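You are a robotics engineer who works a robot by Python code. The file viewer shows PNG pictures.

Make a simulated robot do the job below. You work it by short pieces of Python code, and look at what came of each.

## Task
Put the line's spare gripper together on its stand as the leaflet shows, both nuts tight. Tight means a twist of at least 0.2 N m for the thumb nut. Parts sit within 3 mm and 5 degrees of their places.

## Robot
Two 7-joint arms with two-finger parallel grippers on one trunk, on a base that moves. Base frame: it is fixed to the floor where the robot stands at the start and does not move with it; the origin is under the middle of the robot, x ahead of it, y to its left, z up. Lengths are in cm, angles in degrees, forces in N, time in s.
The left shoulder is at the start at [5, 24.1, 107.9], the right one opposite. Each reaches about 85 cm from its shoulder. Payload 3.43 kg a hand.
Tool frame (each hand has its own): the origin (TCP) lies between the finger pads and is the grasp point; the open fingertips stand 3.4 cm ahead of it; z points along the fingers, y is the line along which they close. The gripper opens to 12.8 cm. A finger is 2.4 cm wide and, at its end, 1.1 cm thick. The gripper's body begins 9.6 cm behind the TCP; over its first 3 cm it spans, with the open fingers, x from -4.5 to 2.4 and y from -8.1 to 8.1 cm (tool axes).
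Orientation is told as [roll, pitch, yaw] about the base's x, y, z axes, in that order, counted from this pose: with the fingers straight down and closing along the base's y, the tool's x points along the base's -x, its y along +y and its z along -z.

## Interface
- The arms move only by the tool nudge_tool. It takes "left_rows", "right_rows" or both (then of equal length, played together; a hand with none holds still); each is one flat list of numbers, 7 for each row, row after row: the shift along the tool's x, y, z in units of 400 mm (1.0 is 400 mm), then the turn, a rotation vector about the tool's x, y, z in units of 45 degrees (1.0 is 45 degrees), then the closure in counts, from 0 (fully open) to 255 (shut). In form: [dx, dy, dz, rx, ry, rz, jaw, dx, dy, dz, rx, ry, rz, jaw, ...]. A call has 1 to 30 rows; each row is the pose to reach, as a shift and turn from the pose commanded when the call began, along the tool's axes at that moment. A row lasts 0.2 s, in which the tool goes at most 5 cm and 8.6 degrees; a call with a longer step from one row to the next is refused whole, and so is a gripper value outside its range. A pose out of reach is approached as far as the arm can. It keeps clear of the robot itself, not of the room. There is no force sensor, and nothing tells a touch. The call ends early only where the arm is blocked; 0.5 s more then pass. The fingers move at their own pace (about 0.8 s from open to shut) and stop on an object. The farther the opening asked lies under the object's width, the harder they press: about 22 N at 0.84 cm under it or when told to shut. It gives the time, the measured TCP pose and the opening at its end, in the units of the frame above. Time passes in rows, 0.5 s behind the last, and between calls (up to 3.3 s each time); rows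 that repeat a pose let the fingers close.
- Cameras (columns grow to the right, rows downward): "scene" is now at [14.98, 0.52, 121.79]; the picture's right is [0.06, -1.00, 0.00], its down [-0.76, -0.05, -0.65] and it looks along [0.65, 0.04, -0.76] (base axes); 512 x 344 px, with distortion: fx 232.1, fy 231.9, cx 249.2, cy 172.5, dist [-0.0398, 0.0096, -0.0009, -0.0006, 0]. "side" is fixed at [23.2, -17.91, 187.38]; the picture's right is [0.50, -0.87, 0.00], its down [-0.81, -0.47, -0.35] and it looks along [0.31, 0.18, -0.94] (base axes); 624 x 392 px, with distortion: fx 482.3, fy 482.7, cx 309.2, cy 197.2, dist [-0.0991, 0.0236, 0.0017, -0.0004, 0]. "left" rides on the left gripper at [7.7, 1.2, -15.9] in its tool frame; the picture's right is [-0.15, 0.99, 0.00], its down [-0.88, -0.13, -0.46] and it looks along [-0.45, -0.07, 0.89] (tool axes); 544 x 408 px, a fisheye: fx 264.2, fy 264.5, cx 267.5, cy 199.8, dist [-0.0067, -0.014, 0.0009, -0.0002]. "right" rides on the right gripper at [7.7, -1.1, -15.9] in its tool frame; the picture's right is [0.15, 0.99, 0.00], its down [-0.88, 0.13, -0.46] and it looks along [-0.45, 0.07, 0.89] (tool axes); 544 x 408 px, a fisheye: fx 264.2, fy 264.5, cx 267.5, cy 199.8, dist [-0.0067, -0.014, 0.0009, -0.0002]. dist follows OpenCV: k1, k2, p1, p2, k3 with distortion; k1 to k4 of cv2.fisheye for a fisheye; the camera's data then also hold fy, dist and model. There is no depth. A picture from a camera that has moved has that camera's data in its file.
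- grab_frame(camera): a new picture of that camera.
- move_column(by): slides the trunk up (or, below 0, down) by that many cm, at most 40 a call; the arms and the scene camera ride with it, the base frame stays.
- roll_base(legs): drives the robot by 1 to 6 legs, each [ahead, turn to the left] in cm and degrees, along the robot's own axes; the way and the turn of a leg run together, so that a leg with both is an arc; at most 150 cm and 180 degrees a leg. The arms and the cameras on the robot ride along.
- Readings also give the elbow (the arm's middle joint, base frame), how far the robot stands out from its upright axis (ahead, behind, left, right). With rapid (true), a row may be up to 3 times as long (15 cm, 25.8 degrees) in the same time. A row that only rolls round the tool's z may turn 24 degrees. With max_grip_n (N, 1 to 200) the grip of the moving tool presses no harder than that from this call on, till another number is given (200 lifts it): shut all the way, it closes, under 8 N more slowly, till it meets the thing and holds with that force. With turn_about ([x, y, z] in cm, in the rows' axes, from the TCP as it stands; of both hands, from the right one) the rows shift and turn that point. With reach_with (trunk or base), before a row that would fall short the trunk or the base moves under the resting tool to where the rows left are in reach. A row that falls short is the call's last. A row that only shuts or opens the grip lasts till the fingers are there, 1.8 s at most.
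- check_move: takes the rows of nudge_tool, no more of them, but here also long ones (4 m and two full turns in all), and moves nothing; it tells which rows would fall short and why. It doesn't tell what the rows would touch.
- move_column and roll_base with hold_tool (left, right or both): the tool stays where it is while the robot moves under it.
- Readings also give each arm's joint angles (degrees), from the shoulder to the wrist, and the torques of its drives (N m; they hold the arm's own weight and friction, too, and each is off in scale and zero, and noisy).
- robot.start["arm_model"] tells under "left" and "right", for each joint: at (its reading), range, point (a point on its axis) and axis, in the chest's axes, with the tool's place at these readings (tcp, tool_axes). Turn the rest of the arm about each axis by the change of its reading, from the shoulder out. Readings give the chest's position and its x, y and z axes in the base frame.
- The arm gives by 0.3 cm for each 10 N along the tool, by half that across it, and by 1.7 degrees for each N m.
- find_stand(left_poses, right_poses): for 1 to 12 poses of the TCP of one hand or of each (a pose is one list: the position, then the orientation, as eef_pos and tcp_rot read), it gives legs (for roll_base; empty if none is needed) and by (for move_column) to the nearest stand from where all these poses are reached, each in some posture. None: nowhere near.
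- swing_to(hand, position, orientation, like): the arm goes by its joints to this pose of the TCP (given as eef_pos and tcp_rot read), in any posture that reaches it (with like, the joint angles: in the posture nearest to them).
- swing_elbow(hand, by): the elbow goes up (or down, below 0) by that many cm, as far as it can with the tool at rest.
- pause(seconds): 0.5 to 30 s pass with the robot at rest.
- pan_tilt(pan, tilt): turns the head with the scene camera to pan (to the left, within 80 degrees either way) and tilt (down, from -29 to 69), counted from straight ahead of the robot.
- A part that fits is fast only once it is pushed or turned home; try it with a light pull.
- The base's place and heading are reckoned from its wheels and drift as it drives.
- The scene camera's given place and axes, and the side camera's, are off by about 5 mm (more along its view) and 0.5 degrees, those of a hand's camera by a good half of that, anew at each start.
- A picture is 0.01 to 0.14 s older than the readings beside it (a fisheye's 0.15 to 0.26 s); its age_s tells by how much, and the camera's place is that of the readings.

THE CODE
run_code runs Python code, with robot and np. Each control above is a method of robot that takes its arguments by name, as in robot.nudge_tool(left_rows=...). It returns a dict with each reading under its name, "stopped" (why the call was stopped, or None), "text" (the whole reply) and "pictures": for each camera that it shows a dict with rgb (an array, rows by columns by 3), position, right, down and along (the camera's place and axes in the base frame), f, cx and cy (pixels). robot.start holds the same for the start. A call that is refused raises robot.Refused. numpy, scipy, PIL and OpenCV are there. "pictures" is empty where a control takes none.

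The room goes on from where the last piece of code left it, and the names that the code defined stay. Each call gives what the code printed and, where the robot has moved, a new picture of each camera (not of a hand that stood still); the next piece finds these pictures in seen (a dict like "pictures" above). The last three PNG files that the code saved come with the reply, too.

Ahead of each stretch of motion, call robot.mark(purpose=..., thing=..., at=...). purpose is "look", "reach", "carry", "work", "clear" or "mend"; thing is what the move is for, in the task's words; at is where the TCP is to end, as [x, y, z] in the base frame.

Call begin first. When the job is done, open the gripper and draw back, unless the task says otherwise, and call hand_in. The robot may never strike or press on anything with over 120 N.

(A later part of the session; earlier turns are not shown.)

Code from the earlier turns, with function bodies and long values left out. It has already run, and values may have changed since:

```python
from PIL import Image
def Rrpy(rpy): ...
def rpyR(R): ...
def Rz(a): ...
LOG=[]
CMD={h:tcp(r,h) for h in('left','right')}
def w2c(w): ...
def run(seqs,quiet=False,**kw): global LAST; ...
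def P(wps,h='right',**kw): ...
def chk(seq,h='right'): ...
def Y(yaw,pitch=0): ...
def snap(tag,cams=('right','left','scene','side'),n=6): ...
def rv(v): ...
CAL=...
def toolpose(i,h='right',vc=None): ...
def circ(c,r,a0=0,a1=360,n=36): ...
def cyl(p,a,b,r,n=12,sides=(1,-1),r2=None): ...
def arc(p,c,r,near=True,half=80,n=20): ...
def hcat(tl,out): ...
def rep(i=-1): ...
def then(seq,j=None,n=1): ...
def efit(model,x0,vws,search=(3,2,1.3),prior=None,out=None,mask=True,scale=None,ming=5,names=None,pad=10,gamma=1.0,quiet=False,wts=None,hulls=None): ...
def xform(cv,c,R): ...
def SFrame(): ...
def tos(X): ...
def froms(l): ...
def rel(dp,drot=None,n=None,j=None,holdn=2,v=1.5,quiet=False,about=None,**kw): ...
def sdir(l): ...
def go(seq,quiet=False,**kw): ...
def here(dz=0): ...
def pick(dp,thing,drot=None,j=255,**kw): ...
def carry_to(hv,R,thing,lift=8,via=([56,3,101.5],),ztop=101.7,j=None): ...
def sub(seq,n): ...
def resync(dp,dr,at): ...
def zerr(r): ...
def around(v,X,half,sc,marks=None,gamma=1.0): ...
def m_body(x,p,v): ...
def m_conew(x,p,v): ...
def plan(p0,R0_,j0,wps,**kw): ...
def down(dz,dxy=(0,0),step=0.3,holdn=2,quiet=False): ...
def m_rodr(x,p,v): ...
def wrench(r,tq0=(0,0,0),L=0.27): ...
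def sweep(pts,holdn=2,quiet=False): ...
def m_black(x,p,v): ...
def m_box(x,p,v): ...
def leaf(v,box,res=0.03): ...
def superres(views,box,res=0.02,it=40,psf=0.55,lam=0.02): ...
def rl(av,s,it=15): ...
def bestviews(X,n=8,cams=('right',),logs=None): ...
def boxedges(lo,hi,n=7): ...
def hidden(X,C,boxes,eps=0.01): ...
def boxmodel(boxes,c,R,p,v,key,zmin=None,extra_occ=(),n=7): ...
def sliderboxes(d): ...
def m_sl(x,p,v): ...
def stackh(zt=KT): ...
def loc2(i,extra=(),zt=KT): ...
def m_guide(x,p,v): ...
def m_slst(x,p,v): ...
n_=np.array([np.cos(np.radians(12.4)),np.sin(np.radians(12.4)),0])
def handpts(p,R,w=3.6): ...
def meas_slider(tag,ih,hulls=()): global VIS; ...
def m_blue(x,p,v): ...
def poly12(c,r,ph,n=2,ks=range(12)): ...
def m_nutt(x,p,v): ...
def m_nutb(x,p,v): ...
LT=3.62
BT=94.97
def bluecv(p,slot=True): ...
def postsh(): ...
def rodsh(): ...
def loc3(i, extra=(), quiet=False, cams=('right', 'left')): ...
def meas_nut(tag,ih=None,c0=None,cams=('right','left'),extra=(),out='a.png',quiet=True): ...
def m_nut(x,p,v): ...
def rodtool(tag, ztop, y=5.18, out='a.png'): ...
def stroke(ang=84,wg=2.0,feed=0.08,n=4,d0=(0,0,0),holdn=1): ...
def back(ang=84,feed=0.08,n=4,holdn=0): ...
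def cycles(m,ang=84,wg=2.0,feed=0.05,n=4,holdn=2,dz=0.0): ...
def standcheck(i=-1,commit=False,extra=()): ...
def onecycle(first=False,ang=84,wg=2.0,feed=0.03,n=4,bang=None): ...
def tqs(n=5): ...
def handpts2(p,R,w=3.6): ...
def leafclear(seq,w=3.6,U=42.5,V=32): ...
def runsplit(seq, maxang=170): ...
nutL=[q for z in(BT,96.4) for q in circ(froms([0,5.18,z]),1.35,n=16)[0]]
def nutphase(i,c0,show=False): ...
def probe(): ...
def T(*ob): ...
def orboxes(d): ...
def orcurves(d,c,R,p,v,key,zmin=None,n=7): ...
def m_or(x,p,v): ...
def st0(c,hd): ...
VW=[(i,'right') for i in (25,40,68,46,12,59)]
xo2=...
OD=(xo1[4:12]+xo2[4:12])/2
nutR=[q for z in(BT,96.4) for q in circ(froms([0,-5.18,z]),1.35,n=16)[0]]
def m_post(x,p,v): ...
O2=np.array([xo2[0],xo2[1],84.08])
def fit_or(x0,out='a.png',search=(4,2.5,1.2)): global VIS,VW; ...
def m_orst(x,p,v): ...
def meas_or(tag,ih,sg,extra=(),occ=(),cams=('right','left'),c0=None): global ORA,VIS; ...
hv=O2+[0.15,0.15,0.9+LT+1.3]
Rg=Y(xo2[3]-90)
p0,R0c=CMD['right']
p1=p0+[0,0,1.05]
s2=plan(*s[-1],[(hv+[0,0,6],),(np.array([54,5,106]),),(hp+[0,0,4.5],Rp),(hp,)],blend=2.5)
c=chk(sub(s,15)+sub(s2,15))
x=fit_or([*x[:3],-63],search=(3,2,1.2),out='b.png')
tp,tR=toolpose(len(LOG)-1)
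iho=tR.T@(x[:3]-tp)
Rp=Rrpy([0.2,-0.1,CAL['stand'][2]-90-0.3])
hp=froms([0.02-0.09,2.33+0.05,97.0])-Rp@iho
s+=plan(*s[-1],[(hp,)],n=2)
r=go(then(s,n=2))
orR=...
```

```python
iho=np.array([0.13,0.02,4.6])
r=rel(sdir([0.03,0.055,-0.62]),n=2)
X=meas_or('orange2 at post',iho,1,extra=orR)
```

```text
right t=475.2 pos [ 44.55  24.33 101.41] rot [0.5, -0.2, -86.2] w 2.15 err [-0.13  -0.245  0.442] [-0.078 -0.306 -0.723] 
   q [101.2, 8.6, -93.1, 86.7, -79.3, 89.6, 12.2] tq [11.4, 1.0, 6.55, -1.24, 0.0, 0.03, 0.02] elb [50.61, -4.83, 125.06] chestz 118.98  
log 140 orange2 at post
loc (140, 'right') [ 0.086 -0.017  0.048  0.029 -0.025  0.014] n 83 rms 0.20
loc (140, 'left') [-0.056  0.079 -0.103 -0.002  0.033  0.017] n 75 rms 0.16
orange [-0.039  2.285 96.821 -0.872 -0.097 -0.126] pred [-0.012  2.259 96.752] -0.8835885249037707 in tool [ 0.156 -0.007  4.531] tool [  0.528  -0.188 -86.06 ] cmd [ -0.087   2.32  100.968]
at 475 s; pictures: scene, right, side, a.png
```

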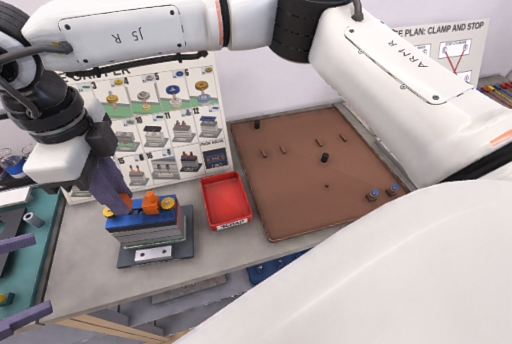

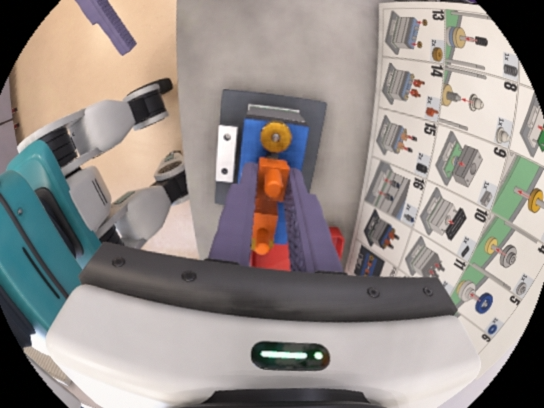

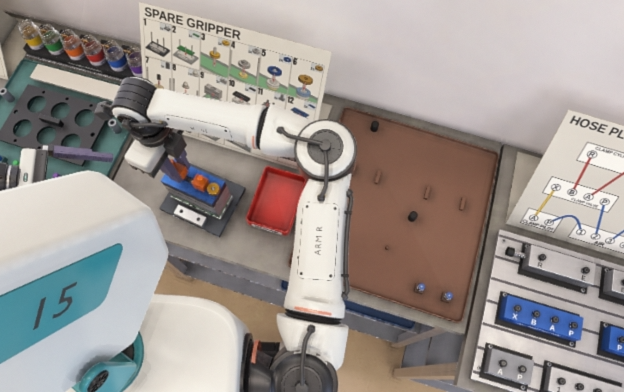

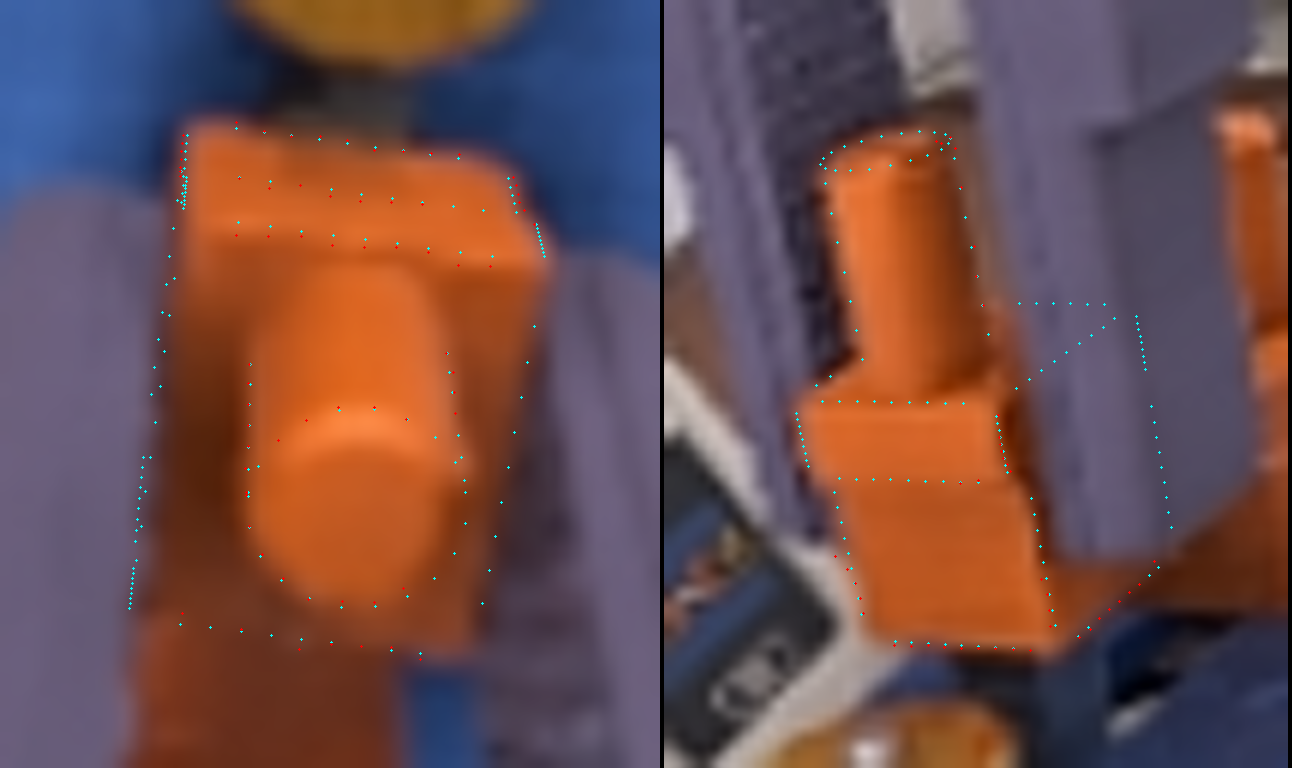

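```python
resync(sdir([0.02,0.025,0]),[0,0,0],here(0))
r=down(0.6,step=0.2,holdn=1);e=zerr(r);print(e)
if e<0.58:
    robot.mark(purpose="work",thing="orange finger",at=list(here(-0.8)))
    r=down(1.95,step=0.28);print(zerr(r))
X=meas_or('orange2 pressed',iho,1,extra=orR)
```

```text
right t=476.1 pos [ 44.66  24.51 100.85] rot [0.5, -0.2, -86.2] w 2.15 err [-0.038 -0.091  0.482] [-0.078 -0.306 -0.723] 
   q [100.7, 8.7, -93.4, 86.7, -79.8, 89.1, 12.2] tq [11.28, 0.82, 6.49, -0.99, -0.04, -0.03, 0.06] elb [50.7, -5.17, 124.83] chestz 118.98  
0.48219605990001924
right t=478.0 pos [44.8  24.47 99.66] rot [0.6, 0.2, -86.1] w 2.15 err [ 0.102 -0.131  1.242] [ 0.329 -0.377 -0.624] 
   q [99.4, 8.7, -94.2, 86.9, -81.0, 87.8, 12.1] tq [6.01, -1.1, 1.42, -0.66, -0.16, -0.75, 0.03] elb [50.83, -4.77, 124.02] chestz 118.98  
1.2421960599000244
log 141 orange2 pressed
loc (141, 'right') [ 0.056 -0.115 -0.     0.12  -0.054  0.019] n 80 rms 0.18
loc (141, 'left') [-0.024  0.072 -0.133 -0.007  0.01   0.007] n 74 rms 0.19
orange [ 0.07   2.283 95.029 -0.811 -0.116 -0.012] pred [ 0.101  2.283 94.992] -0.8512280044501344 in tool [ 0.13  -0.01   4.562] tool [  0.541   0.239 -86.028] cmd [-0.067  2.345 98.418]
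at 478 s; pictures: scene, right, side, a.png
```

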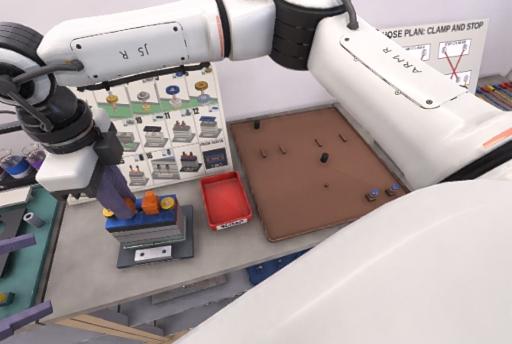

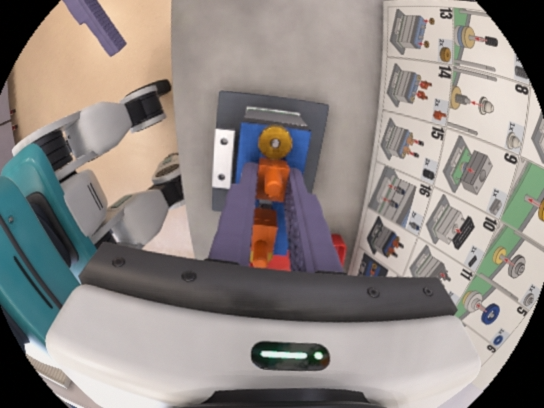

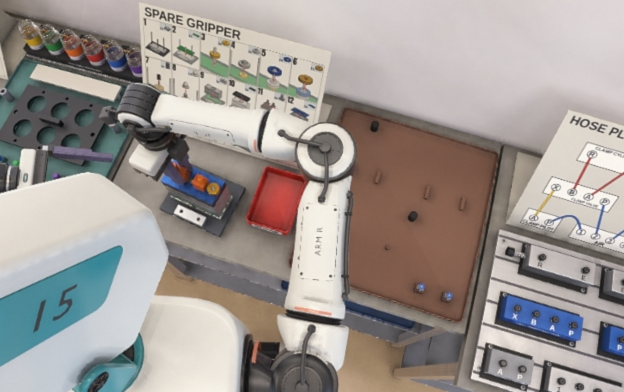

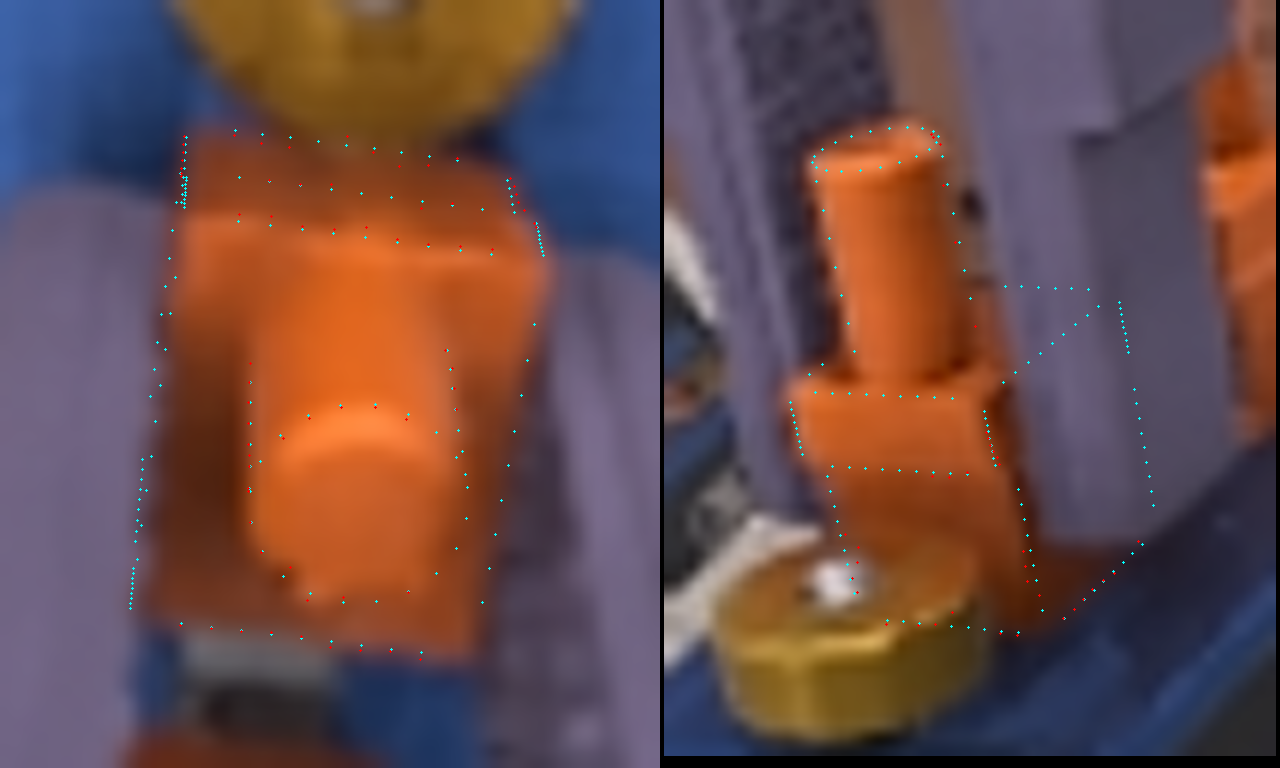

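```python
C2=np.array([64.5,-21.1,85.5]);C1=np.array([80.6,-3.4,85.5])
tl=[]
for X in (C2,C1):
    bv=bestviews(X,40);print(bv)
    tl.append(np.hstack([np.pad(t,((0,300-t.shape[0]),(0,300-t.shape[1]),(0,0))) for t in [around(v[1:],X,25,6,gamma=0.6) for v in bv[:10:2]]]))
Image.fromarray(np.vstack(tl)).save('a.png')
F1=np.array([50.7,-29.4,86]);F2=np.array([51.9,-35.3,86]);tl=[]
for X in (F1,F2):
    bv=bestviews(X,40);print(bv)
    ts=[around(v[1:],X,25,6) for v in bv[:3]]+[around((137,'scene'),X,10,15),around((137,'left'),X,10,15)]
    tl.append(np.hstack([np.pad(t,((0,300-t.shape[0]),(0,300-t.shape[1]),(0,0))) for t in ts]))
Image.fromarray(np.vstack(tl)).save('b.png')
Image.fromarray(rl(leaf((10,'right'),(20,35,0.5,10.5),0.0125),4)).save('c.png')
```

```text
[(19.0, 25, 'right'), (19.2, 85, 'right'), (19.2, 86, 'right'), (19.2, 87, 'right'), (19.2, 88, 'right'), (20.0, 59, 'right'), (20.7, 24, 'right'), (20.7, 84, 'right'), (21.8, 58, 'right'), (22.0, 68, 'right'), (23.8, 67, 'right'), (24.2, 36, 'right'), (25.1, 130, 'right'), (25.8, 35, 'right'), (26.2, 129, 'right'), (27.3, 46, 'right'), (30.2, 45, 'right'), (30.6, 5, 'right'), (36.1, 2, 'right'), (60.0, 1, 'right')]
[(17.9, 109, 'right'), (19.6, 108, 'right'), (20.9, 40, 'right'), (21.0, 36, 'right'), (21.1, 73, 'right'), (21.6, 74, 'right'), (22.3, 39, 'right'), (22.8, 35, 'right'), (23.2, 72, 'right'), (24.2, 3, 'right'), (32.4, 2, 'right'), (33.6, 85, 'right'), (33.6, 86, 'right'), (33.6, 87, 'right'), (33.6, 88, 'right'), (34.6, 84, 'right'), (36.0, 68, 'right'), (36.4, 79, 'right'), (37.0, 78, 'right'), (37.4, 67, 'right'), (43.0, 19, 'right'), (43.5, 18, 'right'), (50.4, 4, 'right'), (51.1, 121, 'right'), (51.7, 120, 'right'), (54.4, 115, 'right'), (57.9, 99, 'right'), (58.0, 105, 'right'), (68.1, 1, 'right')]
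[(19.7, 59, 'right'), (21.3, 58, 'right'), (25.9, 25, 'right'), (27.2, 24, 'right'), (29.7, 5, 'right'), (36.6, 35, 'right'), (39.1, 46, 'right'), (41.2, 45, 'right'), (57.0, 1, 'right')]
[(21.7, 59, 'right'), (23.3, 58, 'right'), (26.8, 25, 'right'), (28.2, 24, 'right'), (40.6, 46, 'right'), (42.7, 45, 'right'), (59.6, 1, 'right')]
at 478 s; pictures: a.png, b.png, c.png
```

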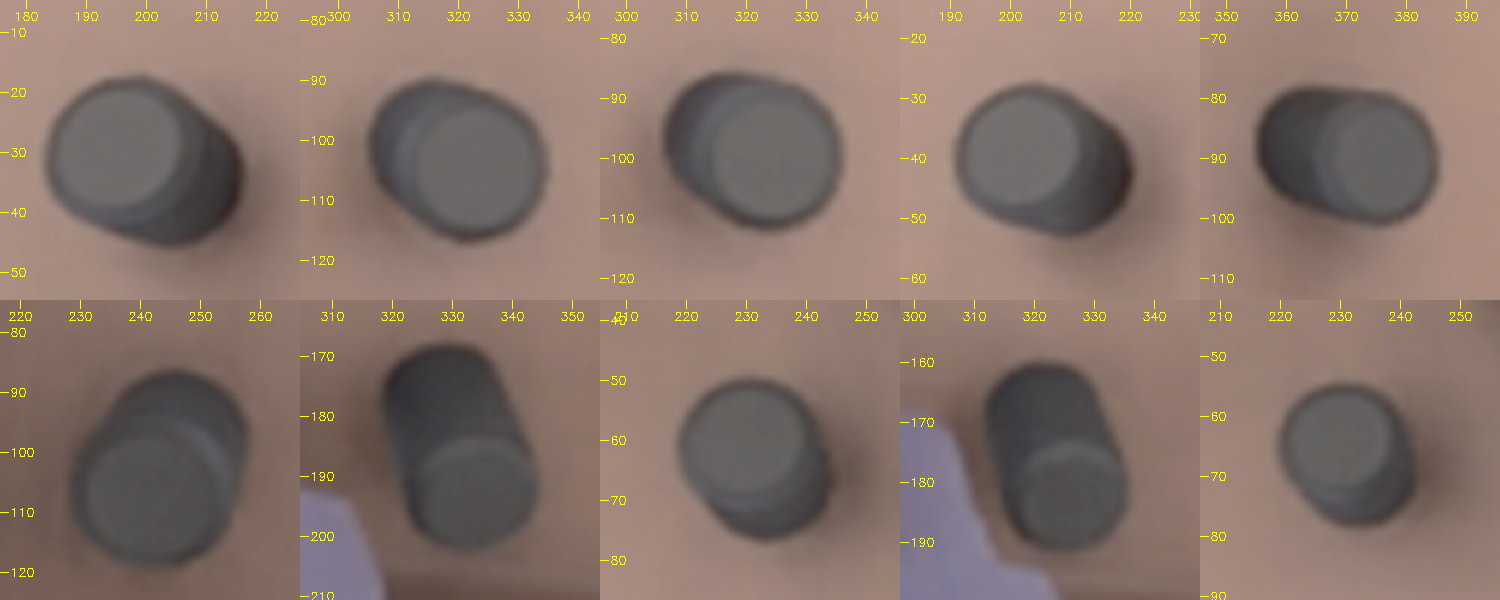

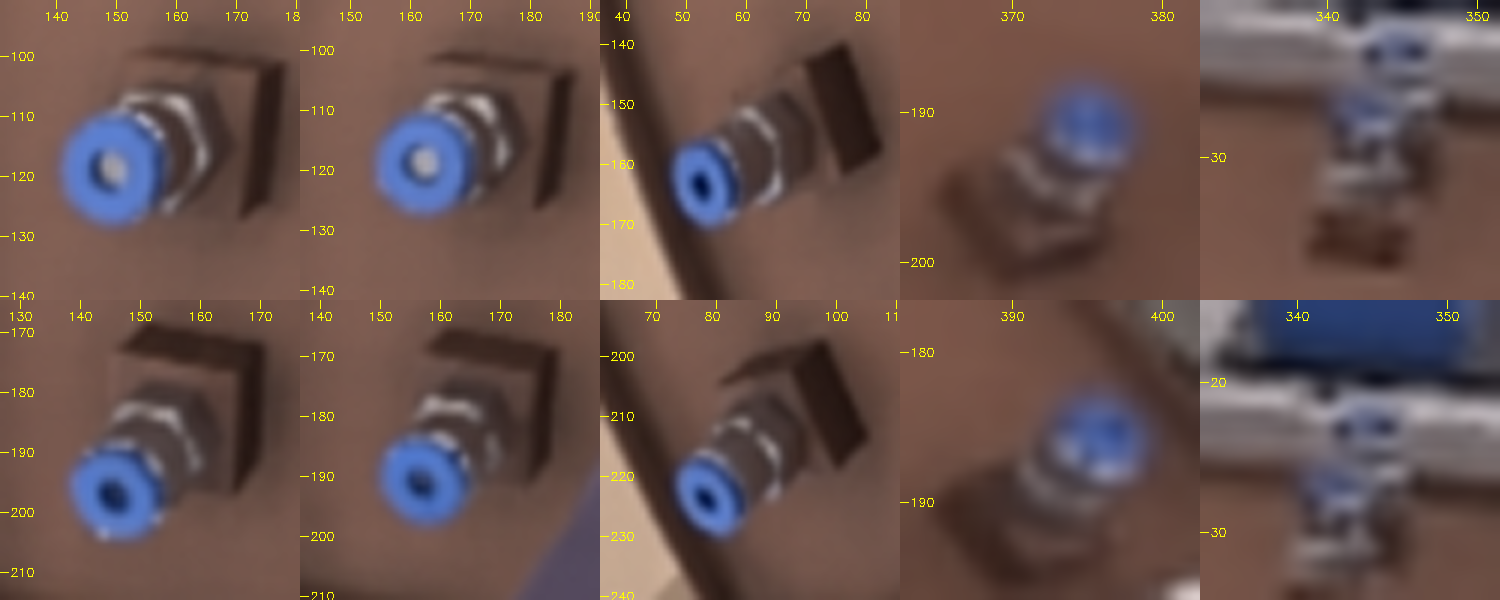

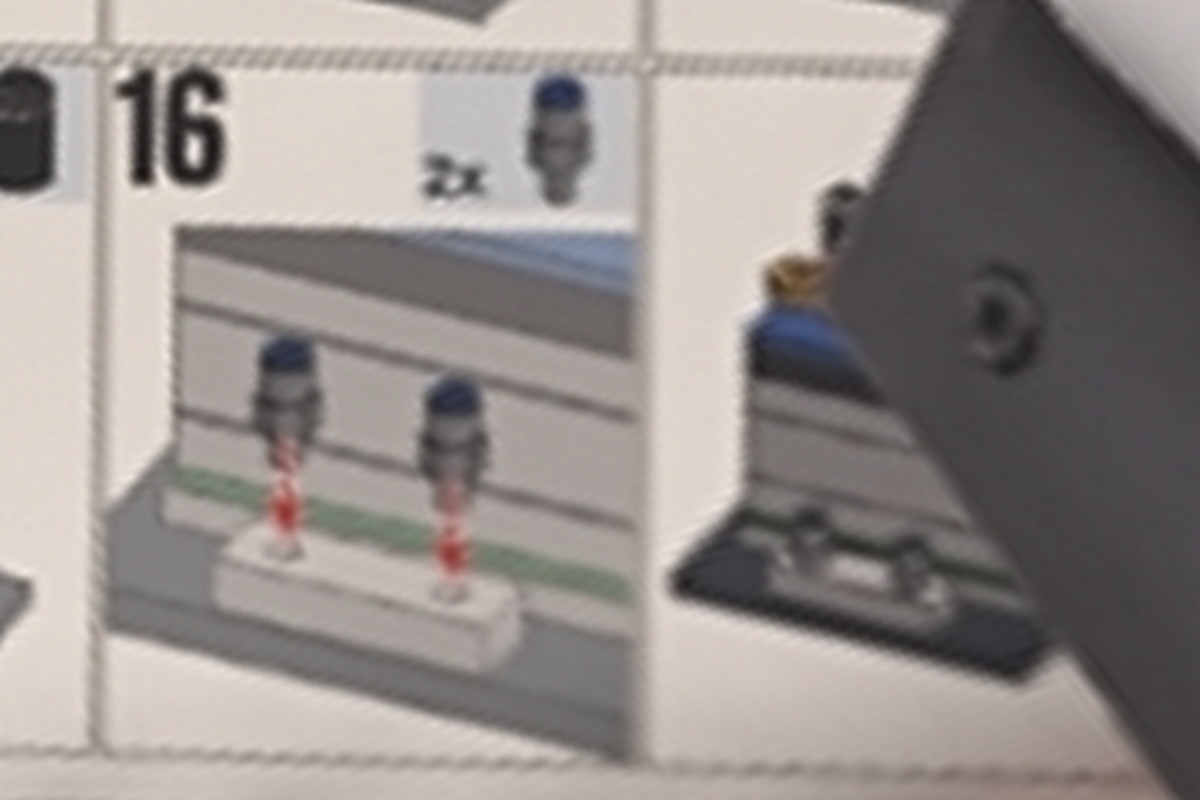

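```python
def capcv(c,d,p,R=np.eye(3)):
    r,h,rt,ch=d[:4];pl={'position':(p['position']-c)@R}
    cv=[circ([0,0,h],rt,n=24)]+cyl(pl,[0,0,0.2],[0,0,h-ch-0.1],r,n=8)+[arc(pl,[0,0,0],r,True,75,16)]
    return xform(cv,c,R)
def m_cap(x,p,v):
    k=VW.index(v);return capcv(np.array(x[:3])+[*x[7+2*k:9+2*k],0],x[3:7],p)
c2=T((25,(195,29)),(86,(325,104.5)),(58,(376.5,90)));c1=T((109,(241,108)),(40,(334,193)),(73,(229,61)))
VW=[(i,'right') for i in (25,86,59,84,68,130,36)];VIS={}
xc2=efit(m_cap,[c2[0],c2[1],84.08,0.87,c2[2]-84.08,0.72,0.3]+[0,0]*len(VW),VW,prior=[.3,.3,.03,.1,.3,.1,.001]+[.08,.08]*len(VW),out='a.png',search=(2.5,1.5,1.2),quiet=True,ming=2.5,pad=5,gamma=0.6);print(xc2[:7])
VW=[(i,'right') for i in (109,40,36,73,39,3)];VIS={}
xc1=efit(m_cap,[c1[0],c1[1],84.08,0.87,c1[2]-84.08,0.72,0.3]+[0,0]*len(VW),VW,prior=[.3,.3,.03,.1,.3,.1,.001]+[.08,.08]*len(VW),out='b.png',search=(2.5,1.5,1.2),quiet=True,ming=2.5,pad=5,gamma=0.6);print(xc1[:7])
```

```text
[ 64.44 -21.06  86.75] [[0.5, -1.4], [-1.8, -1.2], [0.8, 0.2]]
[80.49 -3.33 86.58] [[0.8, -2.6], [0.6, 0.2], [-0.4, -1.6]]
[ 64.449 -21.122  84.092   0.895   2.425   0.884   0.3  ]
[80.56  -3.412 84.085  0.893  2.426  0.883  0.3  ]
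at 478 s; pictures: a.png, b.png
```

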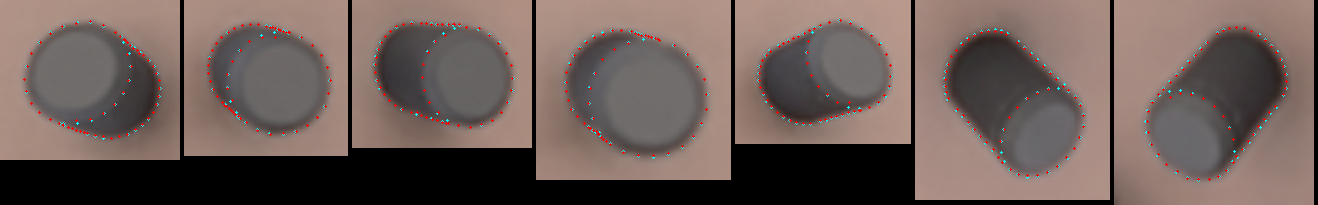

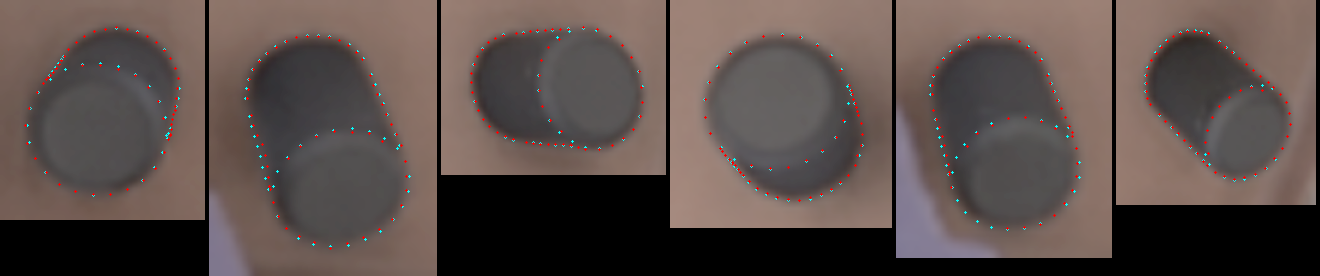

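```python
CD=np.array([0.89,2.43,0.885,0.3]);C2=np.array([*xc2[:2],84.08]);C1=np.array([*xc1[:2],84.08])
hv=C2+[0.15,0.25,0.75+LT+1.3];Rg=Y(-60)
p0,R0c=CMD['right'];p1=p0+sdir([-0.04,0.05,0.9])
s=plan(p1,R0c,w2c(3.6),[(np.array([p1[0],p1[1],105.2]),),(np.array([51,7,105]),),(hv+[-0.5,0.8,6],Rg),(hv+[0,0,0.7],)],blend=2.0)
s+=plan(*s[-1],[(hv,)],n=2)
Rp=Y(-60);hp=froms([0,-3.13,100.8+0.75+LT])
s2=plan(*s[-1],[(hv+[0,0,7],),(np.array([52,5,106.5]),),(hp+[0,0,1.5],Rp),(hp,)],blend=2.5)
print(len(s),len(s2));c=chk(sub(s,15)+sub(s2,15));assert 'every row' in c['text']
robot.mark(purpose="clear",thing="orange finger",at=list(p1))
run({'right':[((p0+p1)/2,R0c,255),(p1,R0c,255),(p1,R0c,w2c(3.6))]},quiet=True)
robot.mark(purpose="reach",thing="black cap",at=list(hv))
r=go(then(s,n=2))
def fit_cap(x0,out='a.png',search=(4,2.5,1.2)):
    global VW
    i=len(LOG)-1;VW=[(i,'right')]
    x=efit(m_cap,[*x0,*CD,0,0],VW,prior=[.5,.5,.02]+[.003]*4+[.001,.001],out=out,search=search,quiet=True,ming=2.5,gamma=0.6)
    tp,tR=toolpose(i);print(x[:3],'in tool',tR.T@(x[:3]-tp),'minus tcp',x[:3]-tp,rpyR(tR));rep();return x[:3]
snap('over cap2');x=fit_cap(C2)
```

```text
21 17
30 rows: every row is in reach
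right t=483.8 pos [ 64.36 -21.    90.05] rot [0.2, 0.1, -60.5] w 3.56 err [-0.239 -0.128  0.3  ] [ 0.186 -0.124 -0.5  ] 
   q [88.5, 83.1, -97.8, 100.9, -91.9, 80.7, -73.2] tq [6.5, 0.27, 6.76, -0.06, -0.01, 0.08, 0.02] elb [42.22, -41.06, 118.52] chestz 118.77  
log 142 over cap2
[ 64.468 -21.116  84.081] in tool [-0.178 -0.026  5.963] minus tcp [ 0.078 -0.149 -5.964] [  0.196   0.095 -60.462]
tool [ 64.39  -20.966  90.045] [  0.196   0.095 -60.462] minus cmd [-0.209 -0.095  0.295] [ 0.18  -0.123 -0.462]
at 484 s; pictures: scene, right, side, a.png
```

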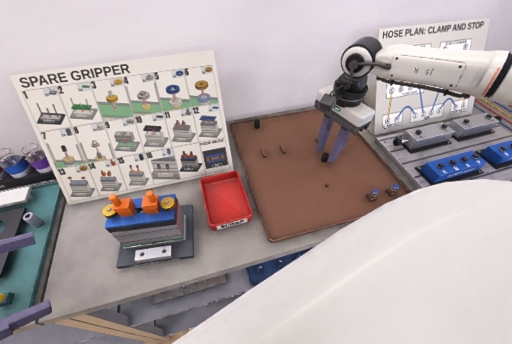

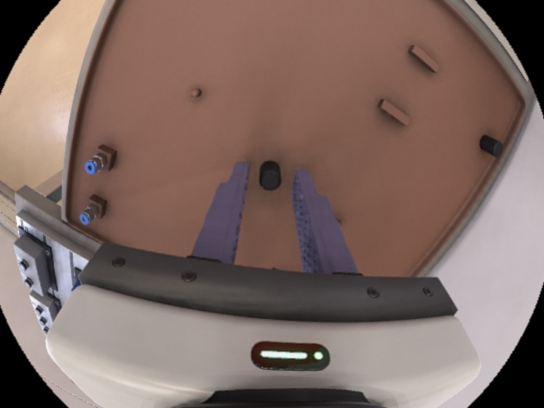

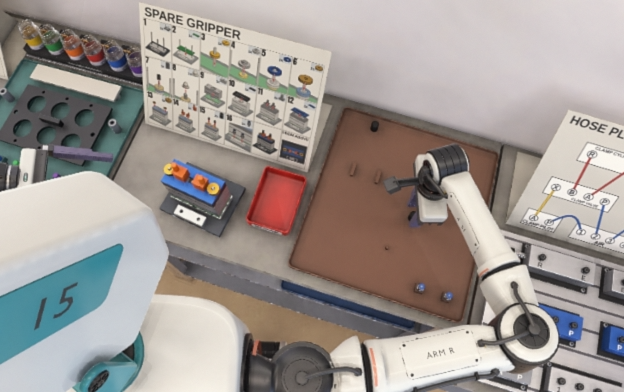

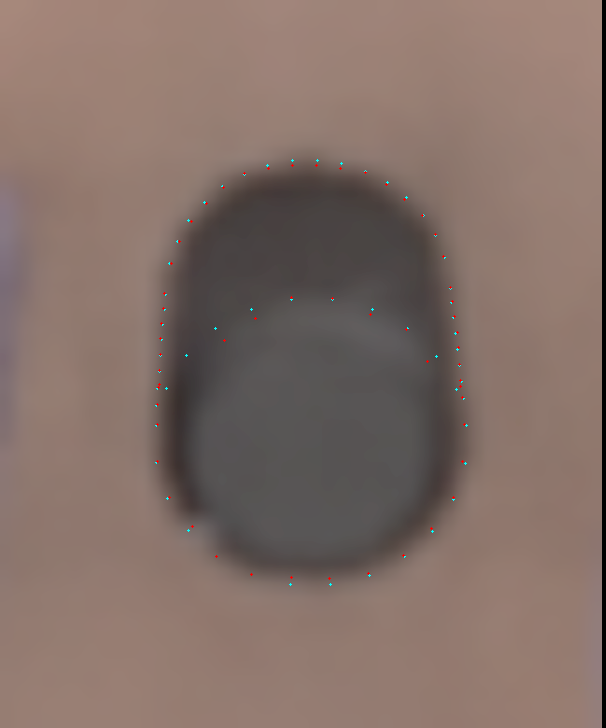

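```python
r=pick(np.array([0.06,-0.13,-1.58]),'black cap')
snap('cap2 gripped');x=fit_cap(x,search=(3,2,1.2),out='b.png');tp,tR=toolpose(len(LOG)-1);ihc=tR.T@(x[:3]-tp)
assert abs(r['right_gripper_width']-1.75)<0.12 and abs(ihc[0])<0.5
ihc[1]=0.025
Rp=rv([0,-0.15,0])@Y(-60);hp=froms([-0.05-0.08,-3.13+0.08,100.45])-Rp@ihc
r=carry_to(hp,Rp,'black cap',lift=7,via=([52,5,106.4],),ztop=105.8)
orL=[[froms([0.05+a*1.15,2.33+b,z]) for a in(1,-1) for b in(-1.25,1.55) for z in(BT,97.85)],[froms([0.05+a*.65,3.13+b*.65,z]) for a in(1,-1) for b in(1,-1) for z in(97.8,100.15)]]
def m_capst(x,p,v): return capcv(froms(x[:3]),CD,p,SFrame()[1]@rv([x[3],x[4],0]))
def meas_cap(tag,ih,extra=(),c0=None,cams=('right','left'),tilt=0.3):
    if tag: snap(tag)
    i=len(LOG)-1;tp,tR=toolpose(i);c=tp+tR@ih if c0 is None else froms(c0)
    hc=[[q for z in(0,2.7) for q in circ(c+[0,0,z],0.98,n=16)[0]]]
    loc3(i,hc+[nutL,nutR]+orL+orR+list(extra),quiet=False,cams=cams);tp,tR=toolpose(i);c=tos(tp+tR@ih) if c0 is None else np.array(c0,float)
    X=efit(m_capst,[*c,0,0],[(i,k) for k in cams],prior=[.2,.2,.2,tilt,tilt],out='a.png',quiet=True,search=(2.5,1.5,1.2),ming=2.5,gamma=0.7,pad=16)
    print('cap bottom',X,'pred',c,'in tool',tR.T@(froms(X[:3])-tp),'tool',rpyR(tR),'cmd',tos(LOG[i]['cmd'][0]));return X
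X=meas_cap('cap2 over post',ihc)
i=len(LOG)-1;mp=[froms([0.05,3.13,100.09]),froms([-0.05,-3.13,100.09])]
hcat([around((i,'right'),froms([0,-1,98]),70,5,marks=mp),around((i,'left'),froms([0,-1,99]),35,10,marks=mp)],'b.png')
```

```text
right t=485.4 pos [ 64.31 -21.4   88.56] rot [0.1, 0.2, -60.5] w 1.75 err [-0.349 -0.398  0.39 ] [ 0.223  0.012 -0.5  ] 
   q [86.6, 82.9, -98.6, 100.1, -92.4, 78.2, -73.6] tq [6.43, 0.23, 6.37, -0.13, 0.0, 0.01, 0.01] elb [42.56, -41.0, 117.83] chestz 118.77  
log 143 cap2 gripped
[ 64.311 -21.239  84.079] in tool [0.065 0.001 4.403] minus tcp [-0.034  0.072 -4.403] [  0.058   0.185 -60.483]
tool [ 64.345 -21.311  88.482] [  0.058   0.185 -60.483] minus cmd [-0.313 -0.309  0.312] [ 0.189  0.042 -0.483]
right t=489.9 pos [ 45.18  18.87 105.1 ] rot [0.3, 0.0, -60.5] w 1.75 err [ 0.092 -0.281  0.247] [ 0.15 -0.11 -0.5 ] 
   q [104.8, 18.6, -89.8, 97.3, -75.7, 93.0, -12.0] tq [10.81, 0.52, 6.47, -1.51, 0.03, 0.08, 0.01] elb [52.23, -10.19, 126.43] chestz 118.97  
log 144 cap2 over post
loc (144, 'right') [-0.017 -0.089  0.079  0.214 -0.207  0.012] n 127 rms 0.18
loc (144, 'left') [-0.013  0.052 -0.101 -0.006  0.02   0.023] n 74 rms 0.17
cap bottom [ -0.082  -3.372 100.683   0.017   0.024] pred [ -0.098  -3.324 100.81 ] in tool [0.015 0.018 4.531] tool [  0.534   0.043 -60.428] cmd [ -0.136  -3.119 104.853]
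at 490 s; pictures: scene, right, side, a.png, b.png
```

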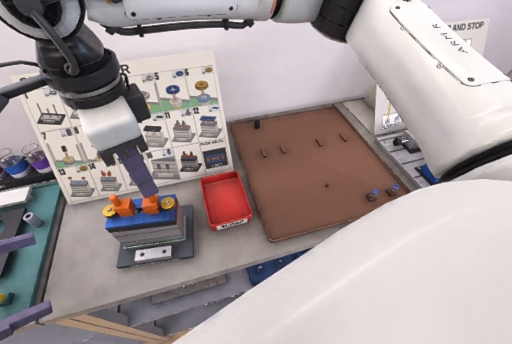

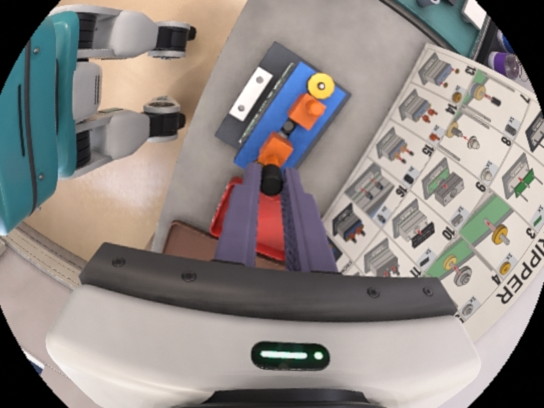

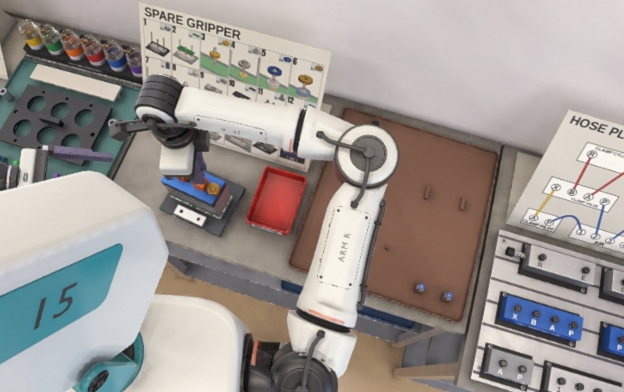

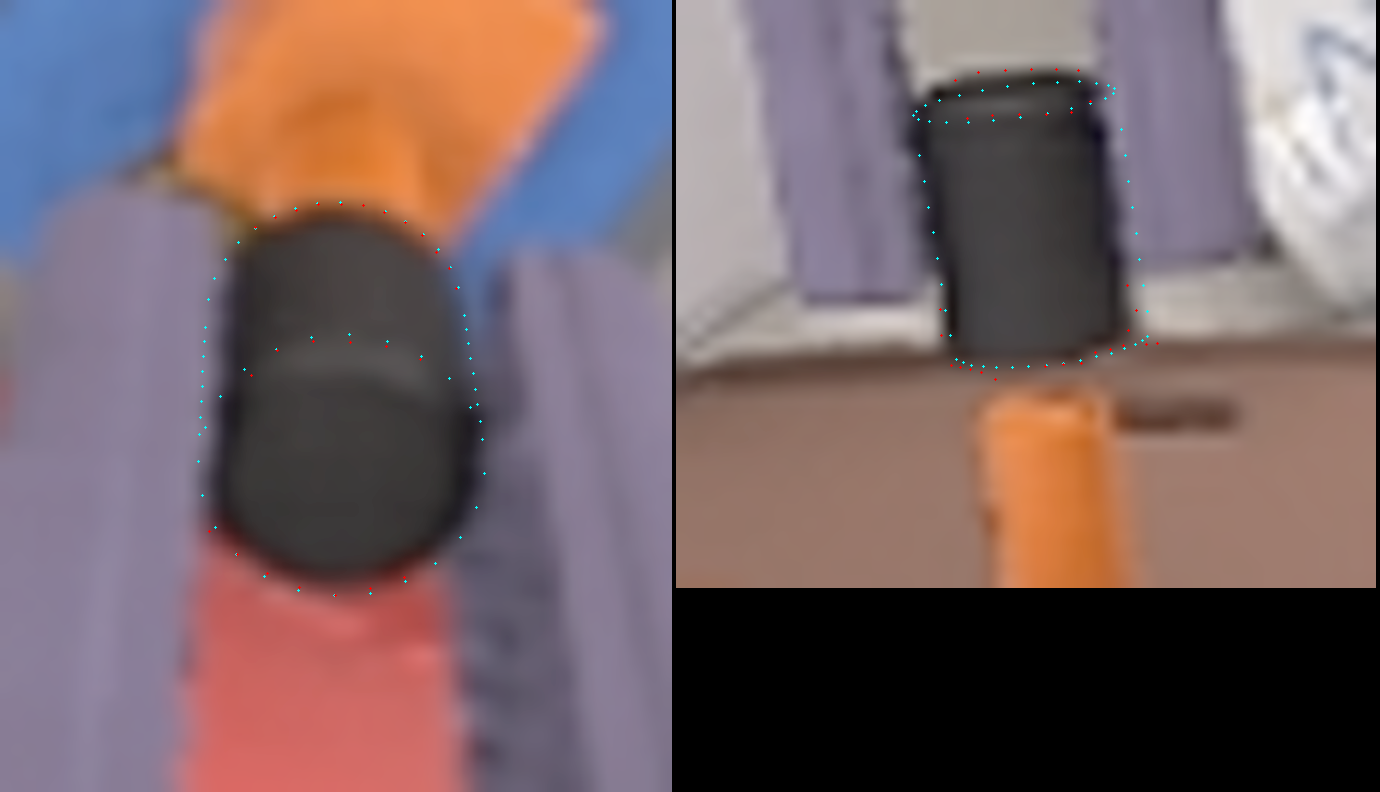

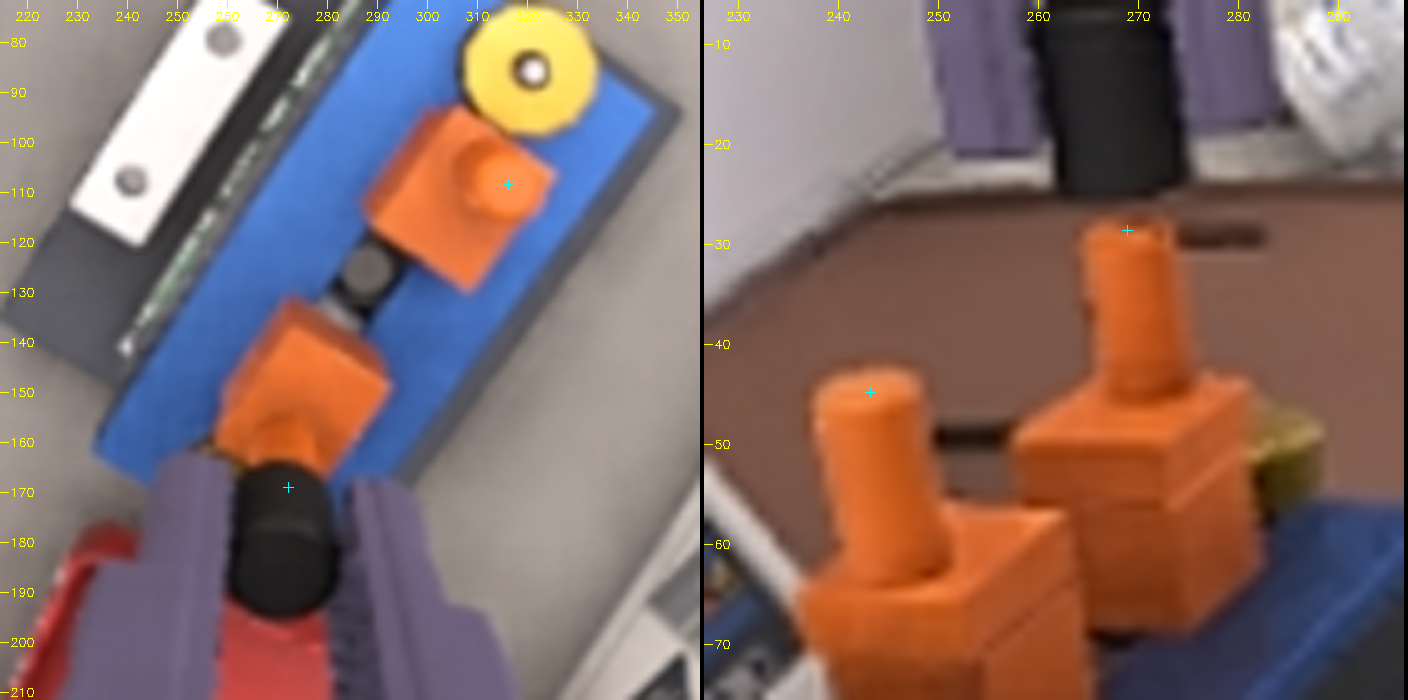

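```python
OP={}
i=144;hc=[[q for z in(0,2.7) for q in circ(froms([-0.09,-3.35,100.7+z]),0.98,n=16)[0]]]
for sg in(1,-1):
    ORA=0 if sg==1 else 180;VIS={}
    Xo=efit(m_orst,[0.05*sg,2.32*sg,95.03,-0.8,0,0],[(i,'right'),(i,'left')],prior=[.15,.2,.05,2,1,1],out='b.png' if sg==1 else 'c.png',quiet=True,search=(2,1.5,1.2),ming=4,hulls=hc+[nutL]+(orL if sg==-1 else []))
    top=Xo[:3]+Rz(ORA)@Rz(Xo[3])@rv([Xo[4],Xo[5],0])@[0,OD[5],OD[7]];OP[sg]=top;print(sg,Xo,'post top',top)
ihc=np.array([0.03,0.02,4.48])
d=OP[-1][:2]-[-0.09,-3.35];print(d)
r=rel(sdir([0.8*d[0],0.85*d[1],-0.45]),n=2)
X=meas_cap('cap2 at post',ihc)
```

```text
1 [ 0.11   2.3   95.045 -0.991 -0.581 -0.346] post top [  0.094   3.149 100.097]
-1 [-0.109 -2.34  95.043 -0.781  0.536 -0.499] post top [ -0.075  -3.09  100.11 ]
[0.015 0.26 ]
right t=490.8 pos [ 45.18  19.17 104.62] rot [0.2, 0.0, -60.5] w 1.75 err [ 0.098 -0.202  0.217] [ 0.1   -0.024 -0.5  ] 
   q [104.4, 18.1, -90.1, 96.8, -76.1, 92.7, -12.1] tq [10.75, 0.11, 6.62, -1.37, -0.02, -0.06, 0.0] elb [52.36, -10.01, 126.46] chestz 118.97  
log 145 cap2 at post
loc (145, 'right') [-0.015 -0.041  0.186  0.078 -0.269 -0.006] n 125 rms 0.19
loc (145, 'left') [-0.032  0.043 -0.096 -0.012  0.033  0.016] n 75 rms 0.17
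cap bottom [ -0.038  -3.051 100.329  -0.059  -0.001] pred [ -0.049  -3.042 100.378] in tool [0.017 0.026 4.529] tool [  0.43   -0.081 -60.455] cmd [ -0.124  -2.898 104.403]
at 491 s; pictures: scene, right, side, b.png, c.png, a.png
```

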